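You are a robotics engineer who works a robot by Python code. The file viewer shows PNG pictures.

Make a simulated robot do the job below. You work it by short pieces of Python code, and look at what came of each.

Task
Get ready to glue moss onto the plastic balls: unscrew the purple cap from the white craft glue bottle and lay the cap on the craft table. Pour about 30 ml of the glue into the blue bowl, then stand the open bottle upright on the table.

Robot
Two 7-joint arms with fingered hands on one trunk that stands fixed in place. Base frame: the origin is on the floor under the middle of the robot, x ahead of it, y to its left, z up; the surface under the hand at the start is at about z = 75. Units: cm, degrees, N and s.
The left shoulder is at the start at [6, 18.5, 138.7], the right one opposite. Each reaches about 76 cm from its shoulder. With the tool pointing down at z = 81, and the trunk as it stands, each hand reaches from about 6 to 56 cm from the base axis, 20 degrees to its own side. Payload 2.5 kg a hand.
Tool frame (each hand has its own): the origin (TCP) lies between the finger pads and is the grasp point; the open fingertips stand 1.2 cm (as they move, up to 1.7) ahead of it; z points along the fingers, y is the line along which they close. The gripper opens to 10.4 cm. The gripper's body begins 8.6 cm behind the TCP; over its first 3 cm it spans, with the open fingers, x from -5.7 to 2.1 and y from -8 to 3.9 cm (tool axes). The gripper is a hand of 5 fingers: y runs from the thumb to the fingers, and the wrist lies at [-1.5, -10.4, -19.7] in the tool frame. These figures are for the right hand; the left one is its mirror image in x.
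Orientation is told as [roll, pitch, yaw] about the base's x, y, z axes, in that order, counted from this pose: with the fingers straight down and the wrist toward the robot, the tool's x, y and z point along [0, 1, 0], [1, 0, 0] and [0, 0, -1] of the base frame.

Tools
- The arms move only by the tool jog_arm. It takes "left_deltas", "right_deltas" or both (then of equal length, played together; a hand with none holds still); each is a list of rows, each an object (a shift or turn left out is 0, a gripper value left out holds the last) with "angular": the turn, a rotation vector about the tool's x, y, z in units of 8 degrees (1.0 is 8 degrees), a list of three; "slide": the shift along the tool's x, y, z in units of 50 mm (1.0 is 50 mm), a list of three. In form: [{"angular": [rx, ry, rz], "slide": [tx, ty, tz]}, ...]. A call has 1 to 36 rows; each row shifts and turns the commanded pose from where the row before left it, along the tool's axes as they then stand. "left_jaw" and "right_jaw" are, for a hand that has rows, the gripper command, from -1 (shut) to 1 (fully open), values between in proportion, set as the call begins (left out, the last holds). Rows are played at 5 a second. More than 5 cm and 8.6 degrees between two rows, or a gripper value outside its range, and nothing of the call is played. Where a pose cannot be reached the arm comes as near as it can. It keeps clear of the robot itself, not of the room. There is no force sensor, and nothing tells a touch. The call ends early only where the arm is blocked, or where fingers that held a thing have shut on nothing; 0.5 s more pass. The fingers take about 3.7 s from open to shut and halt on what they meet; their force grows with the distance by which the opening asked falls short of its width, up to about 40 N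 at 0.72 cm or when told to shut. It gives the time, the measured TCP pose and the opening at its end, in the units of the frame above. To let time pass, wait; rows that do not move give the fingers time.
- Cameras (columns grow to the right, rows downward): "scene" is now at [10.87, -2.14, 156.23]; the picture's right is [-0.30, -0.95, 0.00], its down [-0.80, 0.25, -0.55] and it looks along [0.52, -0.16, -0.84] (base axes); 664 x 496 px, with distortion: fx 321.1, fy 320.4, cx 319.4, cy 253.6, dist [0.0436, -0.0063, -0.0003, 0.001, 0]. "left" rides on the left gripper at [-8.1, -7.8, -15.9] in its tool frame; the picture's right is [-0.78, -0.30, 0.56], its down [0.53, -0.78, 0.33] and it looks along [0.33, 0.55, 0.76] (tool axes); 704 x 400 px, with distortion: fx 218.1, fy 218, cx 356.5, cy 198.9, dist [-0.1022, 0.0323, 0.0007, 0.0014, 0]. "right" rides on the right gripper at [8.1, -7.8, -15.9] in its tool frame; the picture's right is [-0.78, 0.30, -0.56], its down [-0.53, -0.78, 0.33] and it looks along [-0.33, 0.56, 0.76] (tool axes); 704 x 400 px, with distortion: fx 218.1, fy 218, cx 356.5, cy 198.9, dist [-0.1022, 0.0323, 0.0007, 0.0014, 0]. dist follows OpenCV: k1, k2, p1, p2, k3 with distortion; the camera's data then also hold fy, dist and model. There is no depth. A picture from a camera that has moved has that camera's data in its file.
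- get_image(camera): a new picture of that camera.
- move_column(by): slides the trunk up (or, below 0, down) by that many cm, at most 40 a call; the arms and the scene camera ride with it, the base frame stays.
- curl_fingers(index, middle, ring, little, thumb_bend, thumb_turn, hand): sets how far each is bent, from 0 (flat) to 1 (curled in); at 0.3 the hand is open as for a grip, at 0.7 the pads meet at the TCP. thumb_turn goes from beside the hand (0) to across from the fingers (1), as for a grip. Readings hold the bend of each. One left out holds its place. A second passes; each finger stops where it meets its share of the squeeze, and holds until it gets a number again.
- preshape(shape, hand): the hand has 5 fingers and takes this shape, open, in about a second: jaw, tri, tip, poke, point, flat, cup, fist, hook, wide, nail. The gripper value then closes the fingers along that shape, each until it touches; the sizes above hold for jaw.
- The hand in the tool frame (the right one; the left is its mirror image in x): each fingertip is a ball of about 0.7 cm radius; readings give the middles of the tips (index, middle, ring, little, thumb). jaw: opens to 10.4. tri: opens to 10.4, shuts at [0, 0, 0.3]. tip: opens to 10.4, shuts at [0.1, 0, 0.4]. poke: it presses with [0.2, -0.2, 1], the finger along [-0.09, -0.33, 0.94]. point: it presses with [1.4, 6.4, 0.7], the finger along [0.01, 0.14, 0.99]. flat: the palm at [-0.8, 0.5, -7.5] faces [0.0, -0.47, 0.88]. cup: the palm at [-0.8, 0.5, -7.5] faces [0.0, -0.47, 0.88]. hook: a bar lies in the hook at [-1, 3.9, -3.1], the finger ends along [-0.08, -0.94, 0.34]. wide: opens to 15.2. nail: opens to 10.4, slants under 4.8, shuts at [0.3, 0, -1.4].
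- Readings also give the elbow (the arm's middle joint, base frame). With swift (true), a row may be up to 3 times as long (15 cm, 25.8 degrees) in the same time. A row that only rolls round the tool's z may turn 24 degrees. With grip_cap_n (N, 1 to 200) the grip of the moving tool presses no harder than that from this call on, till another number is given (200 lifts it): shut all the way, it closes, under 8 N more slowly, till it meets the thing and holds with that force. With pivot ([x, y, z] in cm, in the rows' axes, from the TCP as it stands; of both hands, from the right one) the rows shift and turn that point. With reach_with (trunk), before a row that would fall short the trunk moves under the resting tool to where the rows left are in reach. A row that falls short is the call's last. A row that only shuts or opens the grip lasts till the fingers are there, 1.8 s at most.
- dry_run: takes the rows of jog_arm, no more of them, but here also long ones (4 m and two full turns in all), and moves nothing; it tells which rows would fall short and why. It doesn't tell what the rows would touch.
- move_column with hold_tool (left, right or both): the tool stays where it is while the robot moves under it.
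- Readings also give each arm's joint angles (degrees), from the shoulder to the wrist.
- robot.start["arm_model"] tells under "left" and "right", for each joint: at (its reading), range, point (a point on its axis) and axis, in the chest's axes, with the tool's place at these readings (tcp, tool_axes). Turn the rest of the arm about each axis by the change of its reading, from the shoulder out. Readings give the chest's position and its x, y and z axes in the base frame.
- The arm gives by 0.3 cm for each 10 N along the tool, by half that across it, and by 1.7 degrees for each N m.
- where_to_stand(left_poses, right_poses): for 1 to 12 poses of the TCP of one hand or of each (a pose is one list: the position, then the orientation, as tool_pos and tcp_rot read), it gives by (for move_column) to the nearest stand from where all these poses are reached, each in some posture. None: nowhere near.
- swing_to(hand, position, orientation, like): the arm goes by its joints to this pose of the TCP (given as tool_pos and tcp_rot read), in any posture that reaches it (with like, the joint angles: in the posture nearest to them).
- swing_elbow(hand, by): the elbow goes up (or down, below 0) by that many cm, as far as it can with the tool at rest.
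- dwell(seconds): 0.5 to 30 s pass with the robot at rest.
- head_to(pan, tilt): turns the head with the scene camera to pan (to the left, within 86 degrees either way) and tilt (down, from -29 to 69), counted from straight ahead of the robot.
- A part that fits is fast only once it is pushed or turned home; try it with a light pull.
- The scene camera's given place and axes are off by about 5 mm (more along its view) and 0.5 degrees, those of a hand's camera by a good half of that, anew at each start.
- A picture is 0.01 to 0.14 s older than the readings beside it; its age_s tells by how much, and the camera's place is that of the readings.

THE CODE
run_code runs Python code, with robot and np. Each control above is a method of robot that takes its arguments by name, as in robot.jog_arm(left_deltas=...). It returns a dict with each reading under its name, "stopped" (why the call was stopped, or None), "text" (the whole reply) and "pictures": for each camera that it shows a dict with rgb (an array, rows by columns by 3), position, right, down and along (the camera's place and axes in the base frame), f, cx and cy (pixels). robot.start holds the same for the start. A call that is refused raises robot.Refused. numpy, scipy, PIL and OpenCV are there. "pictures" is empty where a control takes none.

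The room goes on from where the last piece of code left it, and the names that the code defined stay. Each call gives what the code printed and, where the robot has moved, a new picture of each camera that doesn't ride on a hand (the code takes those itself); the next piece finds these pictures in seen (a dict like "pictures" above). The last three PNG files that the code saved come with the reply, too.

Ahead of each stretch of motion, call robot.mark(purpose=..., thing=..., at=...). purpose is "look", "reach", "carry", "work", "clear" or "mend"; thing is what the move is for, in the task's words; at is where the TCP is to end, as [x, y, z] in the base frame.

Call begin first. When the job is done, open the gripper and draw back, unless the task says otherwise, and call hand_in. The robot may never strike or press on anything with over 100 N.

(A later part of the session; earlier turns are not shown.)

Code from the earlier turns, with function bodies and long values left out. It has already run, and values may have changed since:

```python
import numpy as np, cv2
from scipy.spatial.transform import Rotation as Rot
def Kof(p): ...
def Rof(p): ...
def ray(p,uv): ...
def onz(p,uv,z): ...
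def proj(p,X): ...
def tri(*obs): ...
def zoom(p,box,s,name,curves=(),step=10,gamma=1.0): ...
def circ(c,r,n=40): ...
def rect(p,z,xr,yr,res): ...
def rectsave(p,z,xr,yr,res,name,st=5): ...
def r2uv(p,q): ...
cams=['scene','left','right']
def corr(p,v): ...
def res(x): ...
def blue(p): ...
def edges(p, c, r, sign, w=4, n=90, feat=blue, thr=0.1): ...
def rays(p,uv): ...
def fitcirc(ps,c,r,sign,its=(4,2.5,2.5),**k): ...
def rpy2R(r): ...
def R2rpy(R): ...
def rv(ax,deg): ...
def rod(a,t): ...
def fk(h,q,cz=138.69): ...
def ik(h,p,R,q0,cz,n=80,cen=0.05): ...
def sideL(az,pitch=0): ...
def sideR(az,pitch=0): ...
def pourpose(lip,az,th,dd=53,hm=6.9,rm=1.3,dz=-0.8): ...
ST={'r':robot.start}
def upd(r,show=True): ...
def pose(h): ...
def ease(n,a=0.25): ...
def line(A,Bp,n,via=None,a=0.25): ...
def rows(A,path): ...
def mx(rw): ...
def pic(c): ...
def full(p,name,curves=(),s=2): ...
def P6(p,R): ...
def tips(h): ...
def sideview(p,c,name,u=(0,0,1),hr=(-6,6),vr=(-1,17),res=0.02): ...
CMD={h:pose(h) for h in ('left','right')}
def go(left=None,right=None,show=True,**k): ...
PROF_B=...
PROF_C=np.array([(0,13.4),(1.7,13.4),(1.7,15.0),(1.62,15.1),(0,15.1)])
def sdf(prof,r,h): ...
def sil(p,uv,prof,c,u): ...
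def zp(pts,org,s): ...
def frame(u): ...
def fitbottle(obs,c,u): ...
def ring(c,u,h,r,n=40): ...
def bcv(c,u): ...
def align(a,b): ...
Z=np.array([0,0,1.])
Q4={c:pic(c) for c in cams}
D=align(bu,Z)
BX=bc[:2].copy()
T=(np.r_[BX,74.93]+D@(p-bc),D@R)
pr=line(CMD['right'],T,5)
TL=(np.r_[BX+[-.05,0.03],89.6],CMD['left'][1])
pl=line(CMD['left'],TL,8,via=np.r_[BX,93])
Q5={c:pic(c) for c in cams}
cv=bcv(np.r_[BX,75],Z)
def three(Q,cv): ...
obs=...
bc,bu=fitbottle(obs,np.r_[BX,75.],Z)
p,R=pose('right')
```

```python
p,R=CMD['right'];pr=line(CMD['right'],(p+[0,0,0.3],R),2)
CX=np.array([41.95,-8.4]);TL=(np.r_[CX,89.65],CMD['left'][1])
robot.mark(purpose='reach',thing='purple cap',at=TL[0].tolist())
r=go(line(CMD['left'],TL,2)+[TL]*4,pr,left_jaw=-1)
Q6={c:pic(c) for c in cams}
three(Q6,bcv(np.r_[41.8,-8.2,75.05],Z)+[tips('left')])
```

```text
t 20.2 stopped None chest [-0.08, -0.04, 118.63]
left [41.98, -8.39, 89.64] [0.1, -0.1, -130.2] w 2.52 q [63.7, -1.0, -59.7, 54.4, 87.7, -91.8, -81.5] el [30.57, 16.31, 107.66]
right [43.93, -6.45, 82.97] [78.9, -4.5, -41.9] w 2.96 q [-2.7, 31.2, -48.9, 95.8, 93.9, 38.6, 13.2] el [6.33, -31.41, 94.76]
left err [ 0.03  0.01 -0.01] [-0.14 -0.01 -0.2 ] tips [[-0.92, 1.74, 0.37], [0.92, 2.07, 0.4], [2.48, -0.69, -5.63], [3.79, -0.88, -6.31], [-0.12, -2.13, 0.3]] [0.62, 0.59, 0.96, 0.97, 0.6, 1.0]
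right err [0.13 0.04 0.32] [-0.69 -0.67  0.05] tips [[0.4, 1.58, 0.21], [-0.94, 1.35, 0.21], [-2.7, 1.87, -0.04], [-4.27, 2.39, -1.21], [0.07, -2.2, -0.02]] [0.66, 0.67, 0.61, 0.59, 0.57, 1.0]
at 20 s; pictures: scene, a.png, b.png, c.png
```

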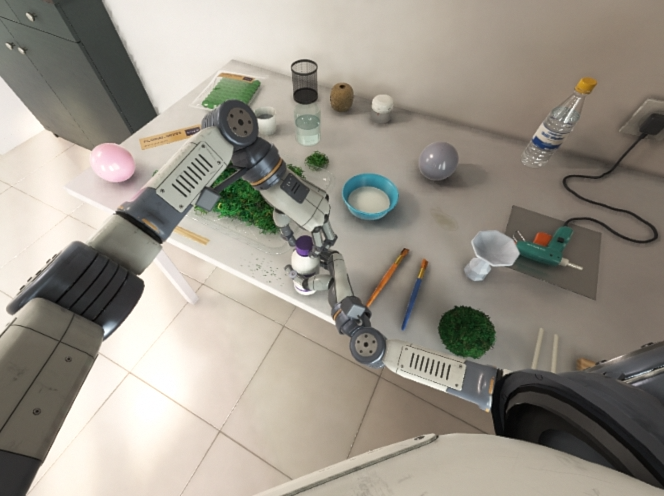

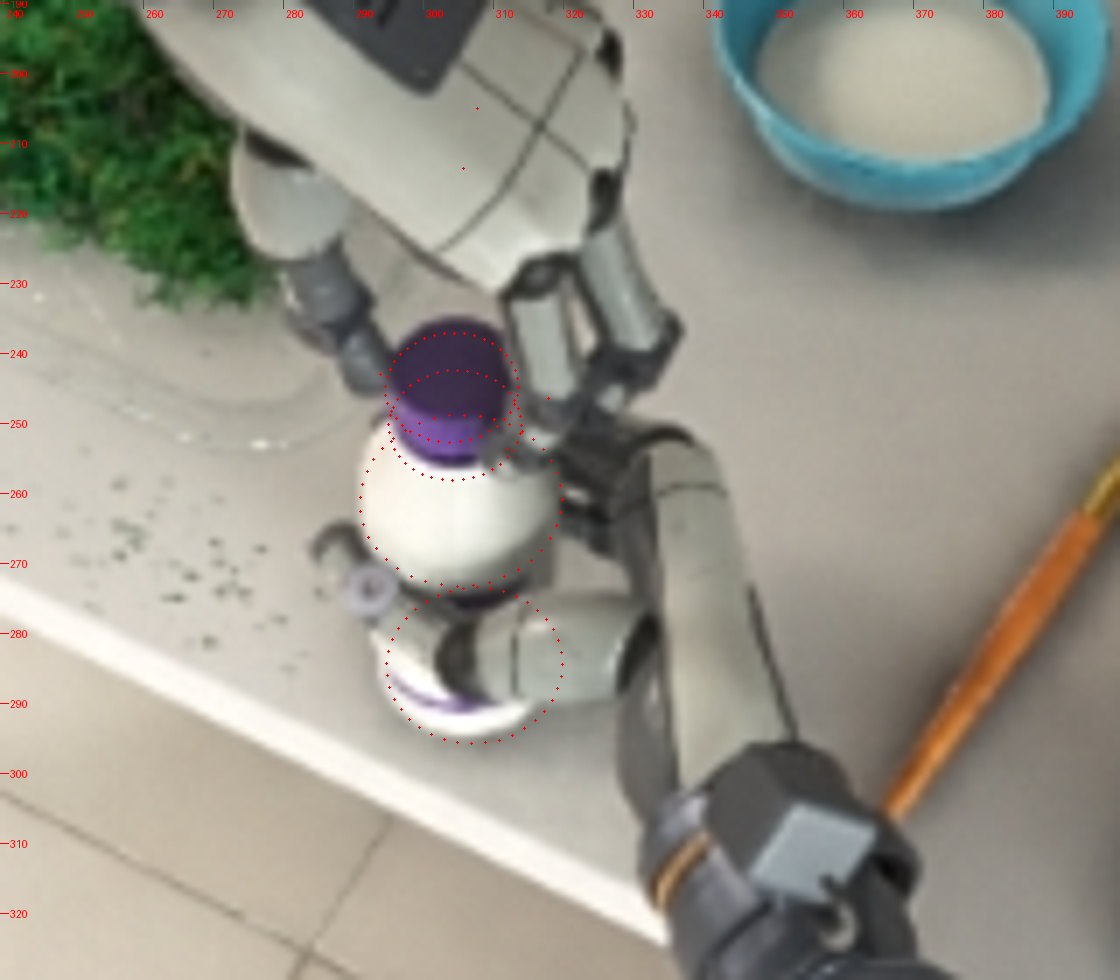

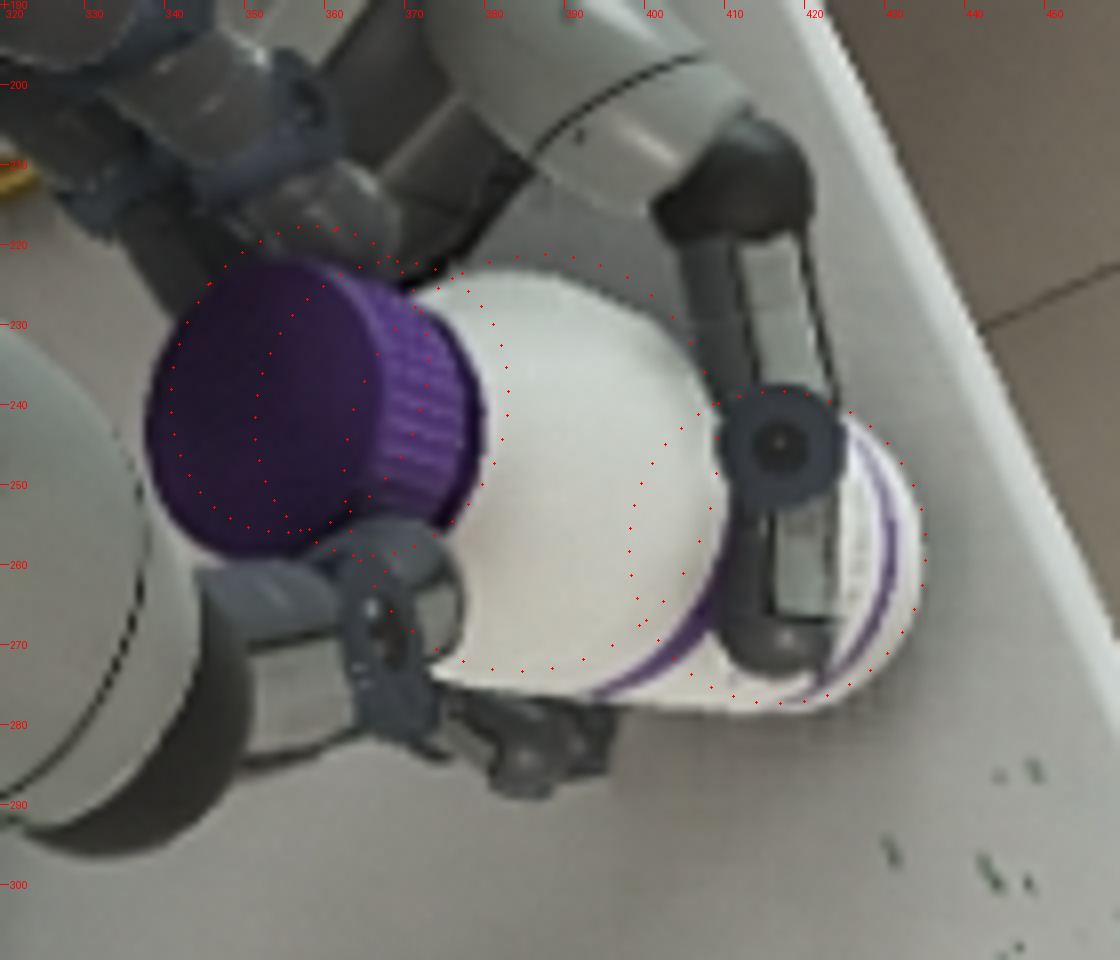

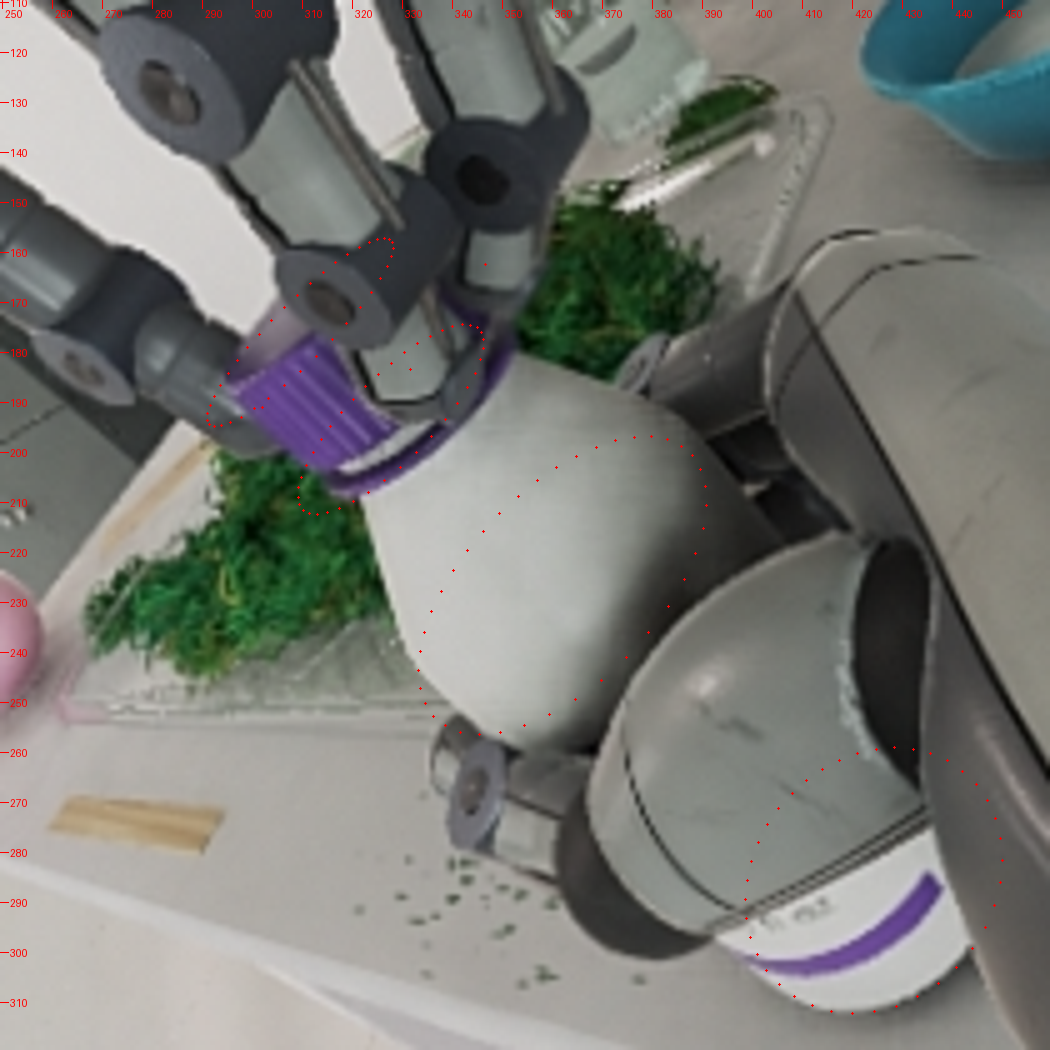

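```python
def turn(A,c,deg,dz,n,a=0.25):
    out=[]
    for s in ease(n,a):
        D=rv(Z,deg*s); cc=np.r_[c,A[0][2]]; out.append((cc+D@(A[0]-cc)+Z*dz*s,D@A[1]))
    return out
CX=np.array([42.05,-8.43])
print(robot.dry_run(left_deltas=rows(CMD['left'],turn(CMD['left'],CX,185,.15,20)))['text'])
robot.mark(purpose='work',thing='purple cap',at=[*CX,89.8])
r=go(turn(CMD['left'],CX,55,.04,8))
Q7={c:pic(c) for c in cams}
three(Q7,bcv(np.r_[41.8,-8.2,75.05],Z))
```

```text
every row is in reach
left fingertips at the last pose, as now bent (base frame): [[43.9, -7.5, 89.4], [42.6, -6.2, 89.4], [39.7, -7.6, 95.4], [38.6, -7.0, 96.1], [41.1, -10.1, 89.5]]
t 22.4 stopped None chest [-0.03, -0.06, 118.6]
left [41.48, -8.65, 89.74] [-0.6, -0.6, -76.2] w 1.46 q [51.5, 14.9, -59.7, 93.2, 61.7, -70.4, -14.0] el [27.42, 23.89, 103.04]
right [43.98, -6.52, 82.45] [79.1, -2.4, -40.9] w 2.29 q [-2.1, 31.9, -48.9, 95.6, 95.0, 36.6, 14.9] el [6.43, -31.3, 94.8]
left err [-0.49 -0.16  0.05] [-0.73  0.43 -1.2 ] tips [[-1.34, 0.43, 0.06], [0.69, 2.27, 0.23], [2.46, -0.42, -6.57], [3.73, -0.47, -7.2], [0.76, -1.83, 0.18]] [0.71, 0.58, 1.0, 1.0, 0.62, 1.0]
at 22 s; pictures: scene, a.png, b.png, c.png
```

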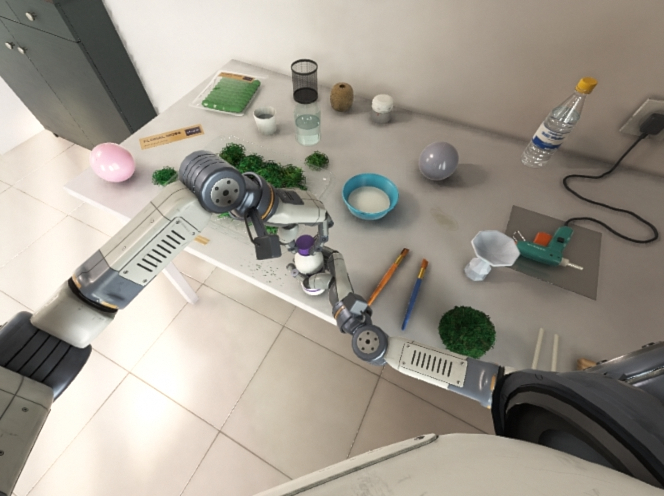

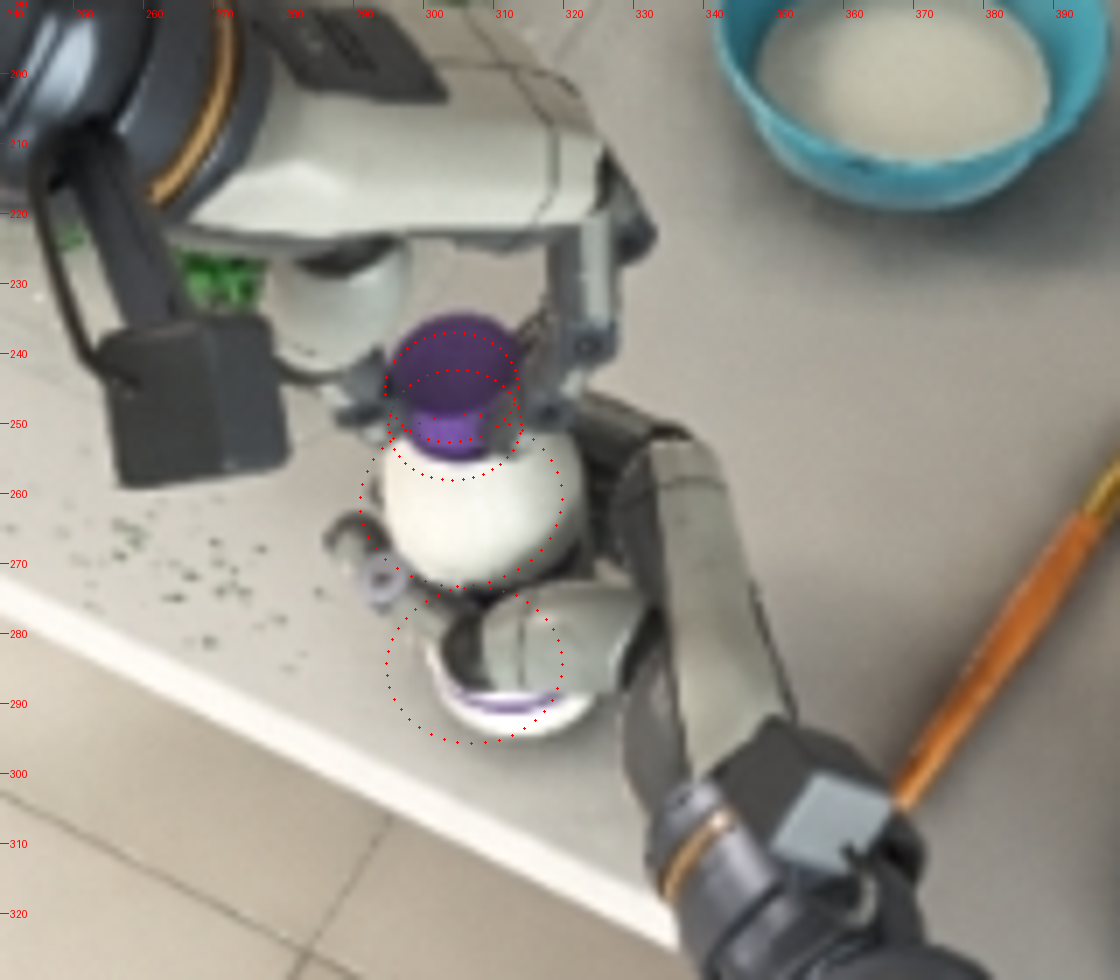

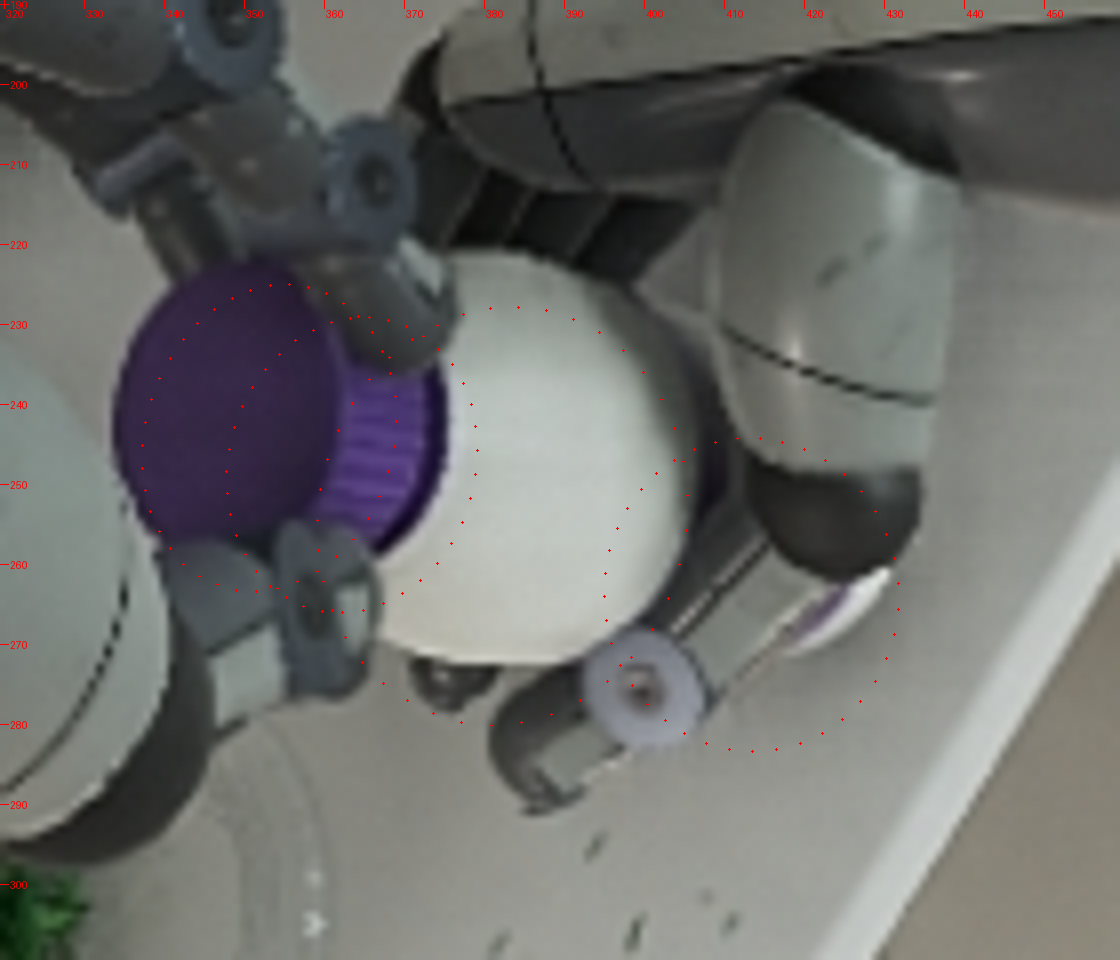

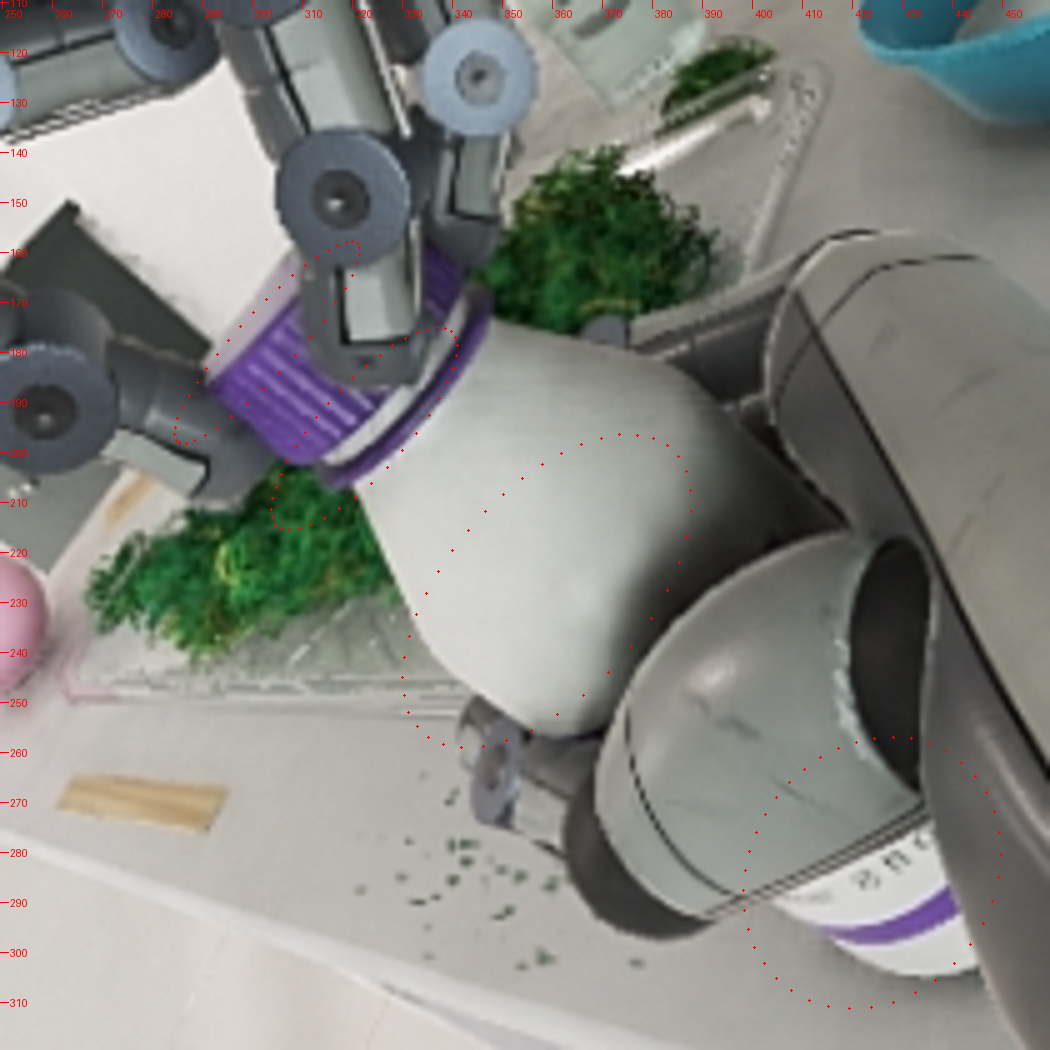

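```python
print(ST['r']['text'])
obs=[(Q7['right'],zp([(203,372),(235,315),(285,255),(245,425),(285,460)],(250,110),5),PROF_C),
(Q7['right'],zp([(365,510),(392,575),(425,645),(540,332),(665,365),(745,430),(835,515),(845,950),(920,976),(965,970)],(250,110),5),PROF_B),
(Q7['left'],zp([(112,430),(130,355),(185,285),(128,505),(155,545)],(320,190),8),PROF_C),
(Q7['left'],zp([(490,249),(580,268),(420,654),(500,665),(570,662),(800,653),(850,625),(888,580)],(320,190),8),PROF_B),
(Q7['scene'],zp([(394,365),(414,328),(462,312),(505,330)],(240,190),7),PROF_C),
(Q7['scene'],zp([(383,495),(395,555),(424,660),(452,715),(515,738),(570,720),(584,490)],(240,190),7),PROF_B)]
bc,bu=fitbottle(obs,np.r_[BX,75.],Z)
p,R=pose('right');print(bc,bu.round(3).tolist(),np.degrees(np.arccos(bu[2])),'in tool',R.T@(bc+8*bu-p),R.T@bu,'lowest',ring(bc,bu,0,2.5)[:,2].min(),'captop',bc+15.1*bu)
for o in obs: print(sil(*o,bc,bu))
print('right err',p-CMD['right'][0],np.degrees(Rot.from_matrix(R@CMD['right'][1].T).as_rotvec()))
full(Q7['left'],'a.png',bcv(bc,bu)+[tips('right')]);zoom(Q7['right'],(250,110,460,320),5,'b.png',bcv(bc,bu))
```

```text
t: 22.4
left_tool_pos: [41.48, -8.65, 89.74]
left_tcp_rot: [-0.6, -0.6, -76.2]
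left_gripper_width: 1.46
left_shape: tri
left_bend: [0.71, 0.58, 1.0, 1.0, 0.62, 1.0]
left_fingertips: [[-1.34, 0.43, 0.06], [0.69, 2.27, 0.23], [2.46, -0.42, -6.57], [3.73, -0.47, -7.2], [0.76, -1.83, 0.18]]
left_joint angles: [51.5, 14.9, -59.7, 93.2, 61.7, -70.4, -14.0]
left_elbow: [27.42, 23.89, 103.04]
right_tool_pos: [43.98, -6.52, 82.45]
right_tcp_rot: [79.1, -2.4, -40.9]
right_gripper_width: 2.29
right_shape: jaw
right_bend: [0.66, 0.72, 0.68, 0.6, 0.58, 1.0]
right_fingertips: [[1.29, 1.34, 0.2], [-1.04, 0.6, -0.01], [-2.71, 1.13, -0.06], [-3.98, 2.43, -1.28], [-0.13, -1.61, 0.0]]
right_joint angles: [-2.1, 31.9, -48.9, 95.6, 95.0, 36.6, 14.9]
right_elbow: [6.43, -31.3, 94.8]
left joints allow a turn about the tool's z of: [80.0, -100.0]
trunk travel left (down, up): [-58.2, 35.8]
chest position: [-0.03, -0.06, 118.6]
chest axes: [[1.0, 0.0, -0.0003], [0.0, 1.0, 0.0001], [0.0003, -0.0001, 1.0]]
head pan, tilt: [-17.3, 57.0]
fit rms 0.1
[41.39 -9.58 75.27] [0.062, 0.059, 0.996] 4.927916012993584 in tool [ 0.14  0.15 -3.42] [ 0.99  0.05 -0.1 ] lowest 75.05464260661043 captop [42.33 -8.69 90.31]
[ 0.03  0.1   0.1  -0.06 -0.02]
[-0.13 -0.08 -0.06  0.01  0.09  0.11  0.15 -0.1   0.    0.06]
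[-0.1  -0.16 -0.19 -0.03  0.05]
[ 0.01  0.11 -0.02  0.02 -0.04 -0.07  0.    0.09]
[ 0.1   0.11 -0.01 -0.21]
[ 0.12  0.19  0.14  0.08 -0.   -0.07 -0.17]
right err [ 0.18 -0.03 -0.2 ] [0.86 0.76 1.07]
at 22 s; pictures: a.png, b.png
```

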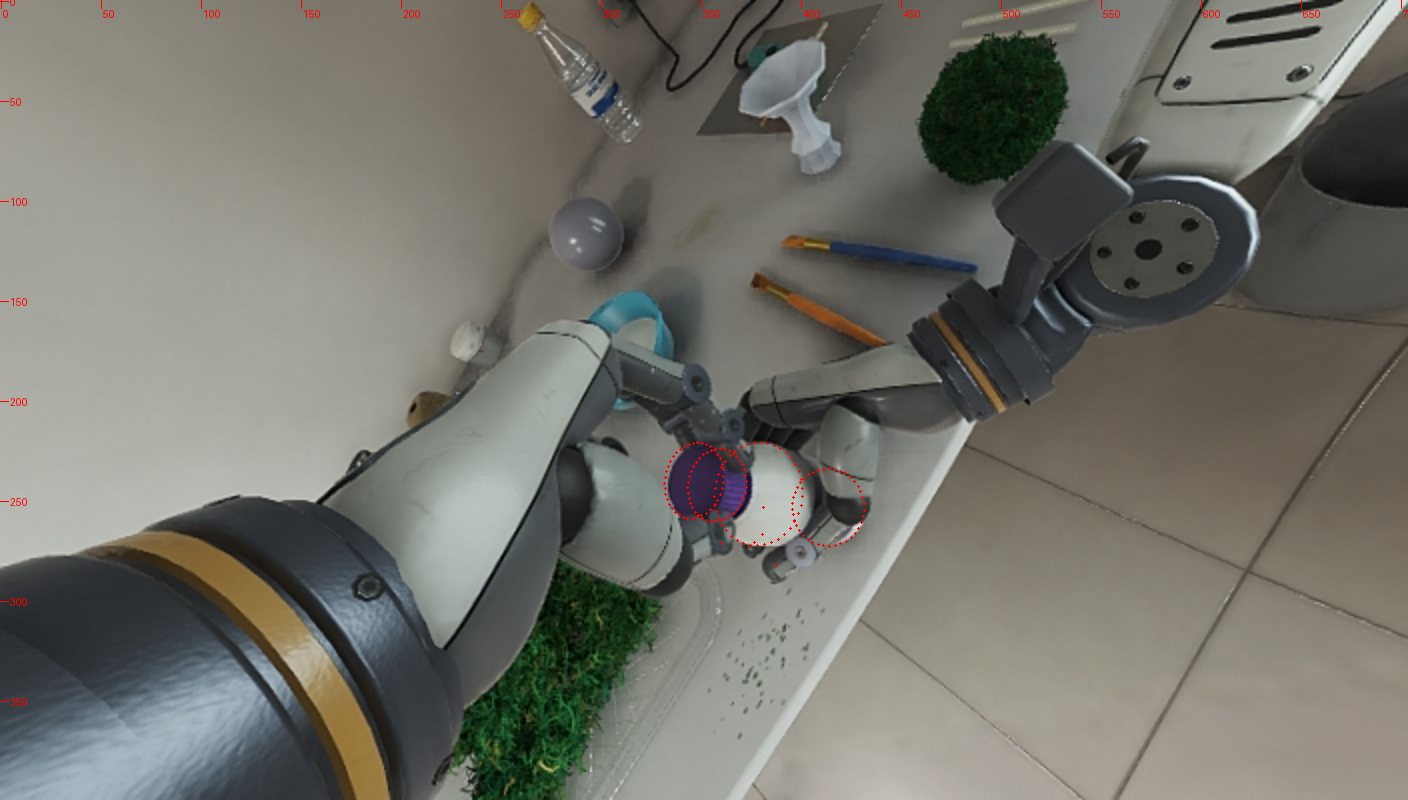

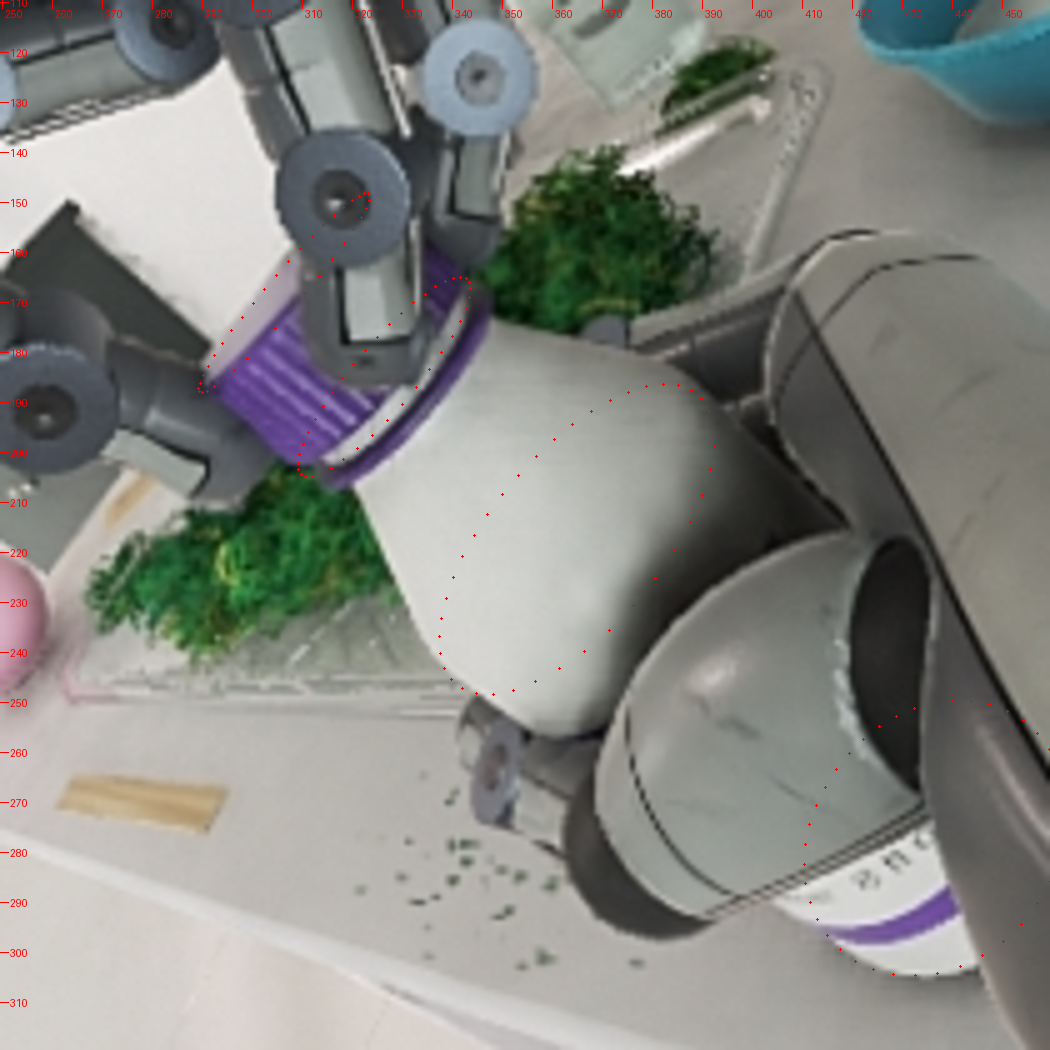

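```python
cap=bc+14.2*bu; D=align(bu,Z); p,R=CMD['right']
T=(cap+D@(p-cap)+[-.25,0,0],D@R); print(T[0],R2rpy(T[1]))
r=go(turn(CMD['left'],CX,35,.02,7),line(CMD['right'],T,7))
Q8={c:pic(c) for c in cams}
three(Q8,bcv(np.r_[42.1,-8.7,75.15],Z))
```

```text
[43.96 -6.1  82.9 ] [ 83.88  -3.9  -42.28]
t 24.2 stopped stopped in row 5 (left hand): the held thing left the tool; the commanded pose is now the measured one chest [-0.04, -0.05, 118.62]
left [41.67, -9.05, 89.85] [-0.8, -0.8, -54.8] w 0.29 q [48.0, 13.7, -60.2, 100.5, 42.6, -73.2, 13.6] el [26.56, 23.35, 101.62]
right [43.9, -5.52, 82.74] [80.3, -5.4, -41.8] w 2.21 q [-1.8, 29.2, -50.3, 93.3, 89.6, 39.9, 16.5] el [6.57, -30.4, 94.45]
left err [-0.35 -0.52  0.14] [ -1.13   0.05 -14.81] tips [[-0.28, -0.11, 0.02], [0.95, 0.28, 0.12], [2.5, -0.39, -6.85], [3.74, -0.39, -7.39], [-1.54, 1.22, -0.6]] [0.73, 0.72, 1.0, 1.0, 0.83, 0.96]
right err [-0.06  0.58 -0.16] [-3.66  1.28  0.19] tips [[0.4, 1.44, 0.16], [-0.99, 0.26, -0.22], [-2.75, 0.68, -0.18], [-4.39, 1.57, -1.31], [-0.14, -1.7, -0.02]] [0.67, 0.73, 0.71, 0.66, 0.58, 1.0]
STOPPED t: 24.2
left_tool_pos: [41.67, -9.05, 89.85]
left_tcp_rot: [-0.8, -0.8, -54.8]
left_gripper_width: 0.29
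left_shape: tri
left_bend: [0.73, 0.72, 1.0, 1.0, 0.83, 0.96]
left_fingertips: [[-0.28, -0.11, 0.02], [0.95, 0.28, 0.12], [2.5, -0.39, -6.85], [3.74, -0.39, -7.39], [-1.54, 1.22, -0.6]]
left_joint angles: [48.0, 13.7, -60.2, 100.5, 42.6, -73.2, 13.6]
left_elbow: [26.56, 23.35, 101.62]
right_tool_pos: [43.9, -5.52, 82.74]
right_tcp_rot: [80.3, -5.4, -41.8]
right_gripper_width: 2.21
right_shape: jaw
right_bend: [0.67, 0.73, 0.71, 0.66, 0.58, 1.0]
right_fingertips: [[0.4, 1.44, 0.16], [-0.99, 0.26, -0.22], [-2.75, 0.68, -0.18], [-4.39, 1.57, -1.31], [-0.14, -1.7, -0.02]]
right_joint angles: [-1.8, 29.2, -50.3, 93.3, 89.6, 39.9, 16.5]
right_elbow: [6.57, -30.4, 94.45]
left joints allow a turn about the tool's z of: [100.0, -80.0]
right joints allow a turn about the tool's z of: [50.0, -230.0]
trunk travel left (down, up): [-58.2, 35.8]
chest position: [-0.04, -0.05, 118.62]
chest axes: [[1.0, 0.0, -0.0001], [0.0, 1.0, 0.0], [0.0001, 0.0, 1.0]]
head pan, tilt: [-17.3, 57.0]
stopped in row 5 (left hand): the held thing left the tool; the commanded pose is now the measured one
at 24 s; pictures: scene, a.png, b.png, c.png
```

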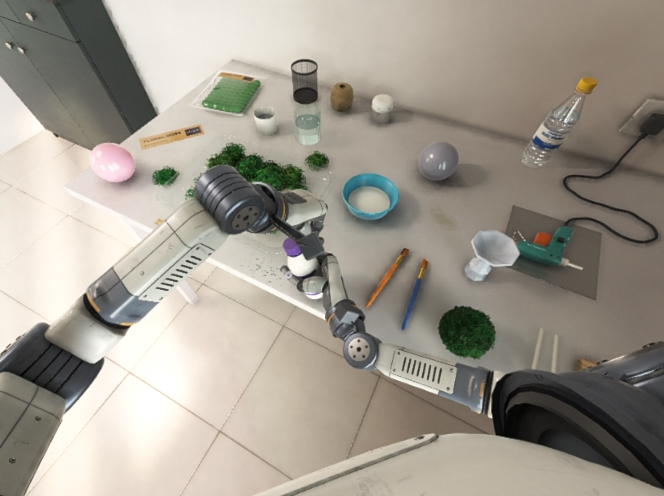

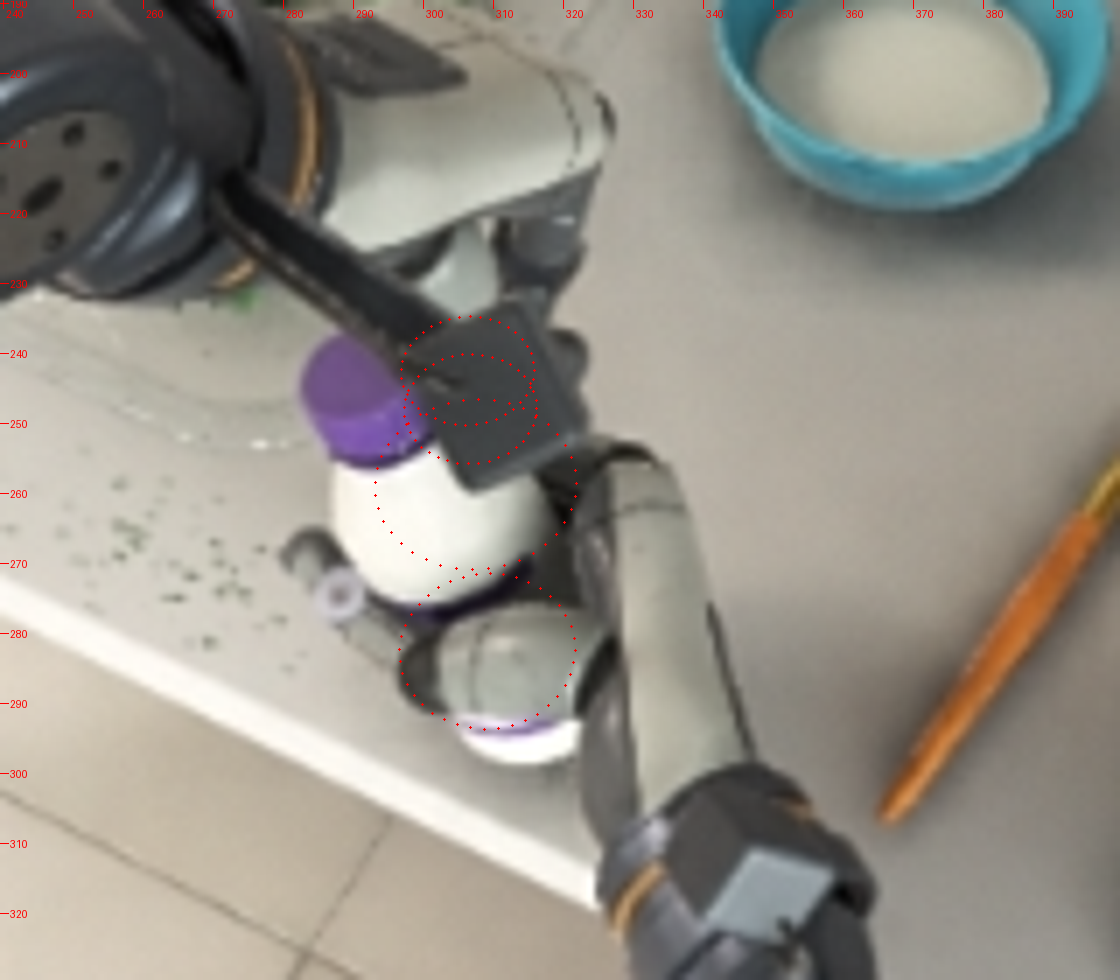

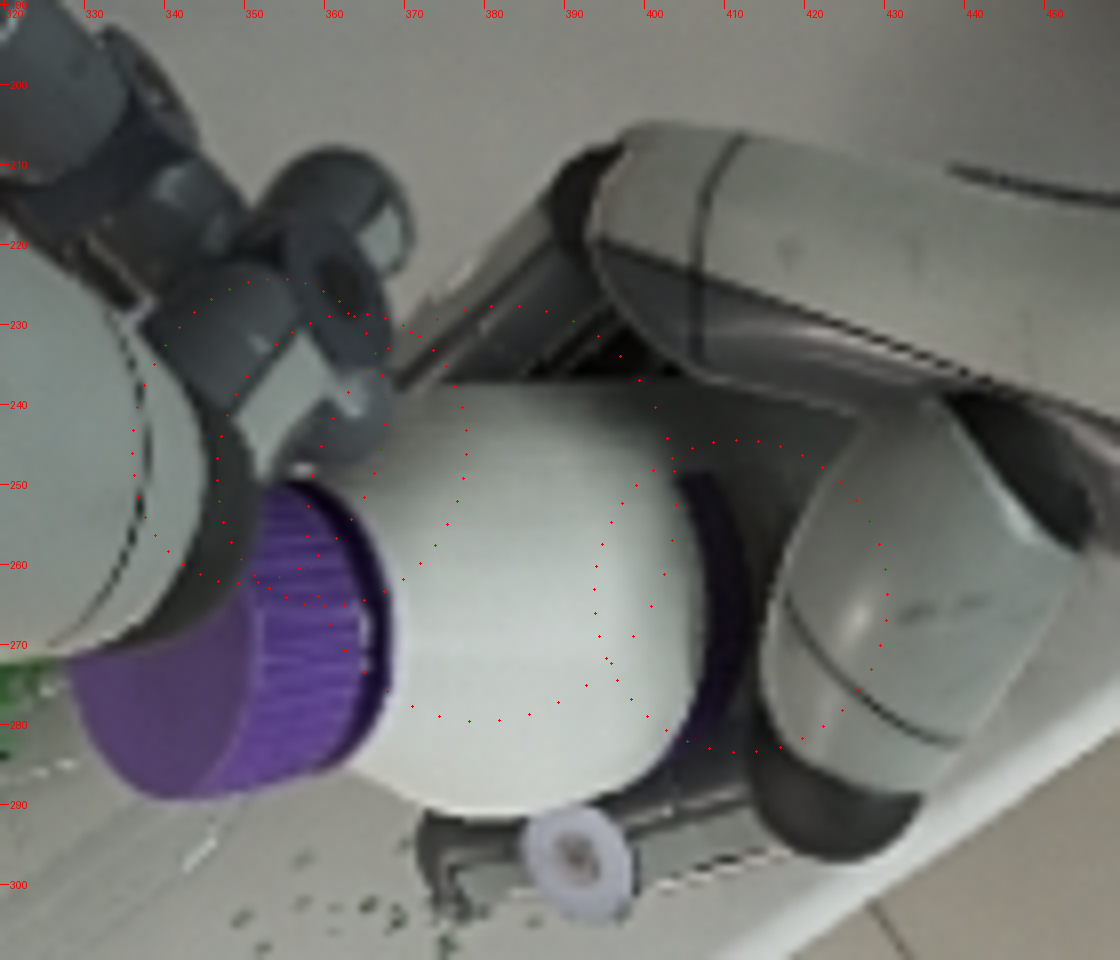

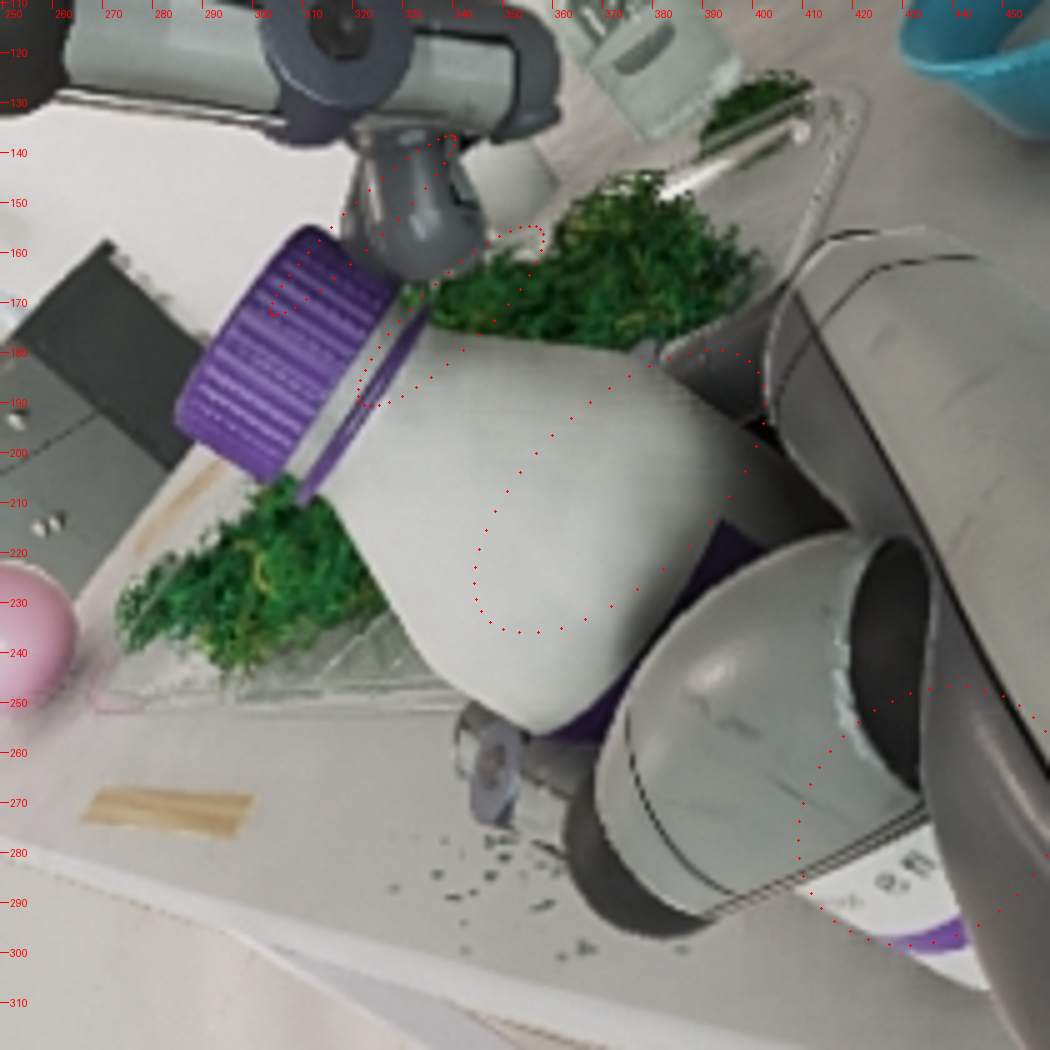

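```python
CMD={h:pose(h) for h in ('left','right')}
obs=[(Q8['right'],zp([(173,412),(200,350),(250,278),(308,225),(345,245),(385,277),(215,455),(255,478)],(250,110),5),PROF_C),
(Q8['right'],zp([(345,530),(385,600),(430,665),(490,338),(610,348),(700,385),(780,445),(800,895),(880,945),(970,988)],(250,110),5),PROF_B),
(Q8['left'],zp([(70,680),(105,760),(170,801),(250,790),(305,777)],(320,190),8),PROF_C),
(Q8['left'],zp([(440,383),(560,381),(670,383),(380,785),(440,812),(500,817)],(320,190),8),PROF_B),
(Q8['scene'],zp([(301,385),(318,347),(345,334),(308,420)],(240,190),7),PROF_C),
(Q8['scene'],zp([(331,490),(338,540),(462,735),(490,757),(530,763),(570,752)],(240,190),7),PROF_B)]
PROF_C[1:3,0]=1.66;PROF_C[3,0]=1.58
bc,bu=fitbottle(obs,bc,bu);bc,bu=fitbottle(obs,bc,bu)
p,R=pose('right');print(bc,bu.round(3).tolist(),np.degrees(np.arccos(bu[2])),'in tool',R.T@(bc+8*bu-p),(R.T@bu).round(3).tolist(),'lowest',ring(bc,bu,0,2.5)[:,2].min(),'captop',bc+15.1*bu)
for o in obs: print(sil(*o,bc,bu))
p,R=pose('left');print('cap in left tool',R.T@(bc+14.2*bu-p))
three(Q8,bcv(bc,bu))
```

```text
fit rms 0.116
fit rms 0.116
[40.06 -9.79 75.89] [0.187, 0.228, 0.955] 17.167739461452236 in tool [ 0.22 -0.04 -3.47] [0.988, 0.078, 0.13] lowest 75.15383732947605 captop [42.89 -6.34 90.32]
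[-0.03  0.03  0.01  0.08  0.13  0.08  0.01 -0.02]
[-0.17 -0.12 -0.08 -0.02  0.12  0.3   0.26 -0.01  0.05  0.08]
[-0.06  0.    0.1   0.15  0.15]
[ 0.    0.   -0.02 -0.05 -0.01  0.02]
[ 0.17  0.14 -0.05  0.3 ]
[ 0.16  0.18  0.01  0.01 -0.02 -0.02]
cap in left tool [ 2.3  -1.45  0.34]
at 24 s; pictures: a.png, b.png, c.png
```

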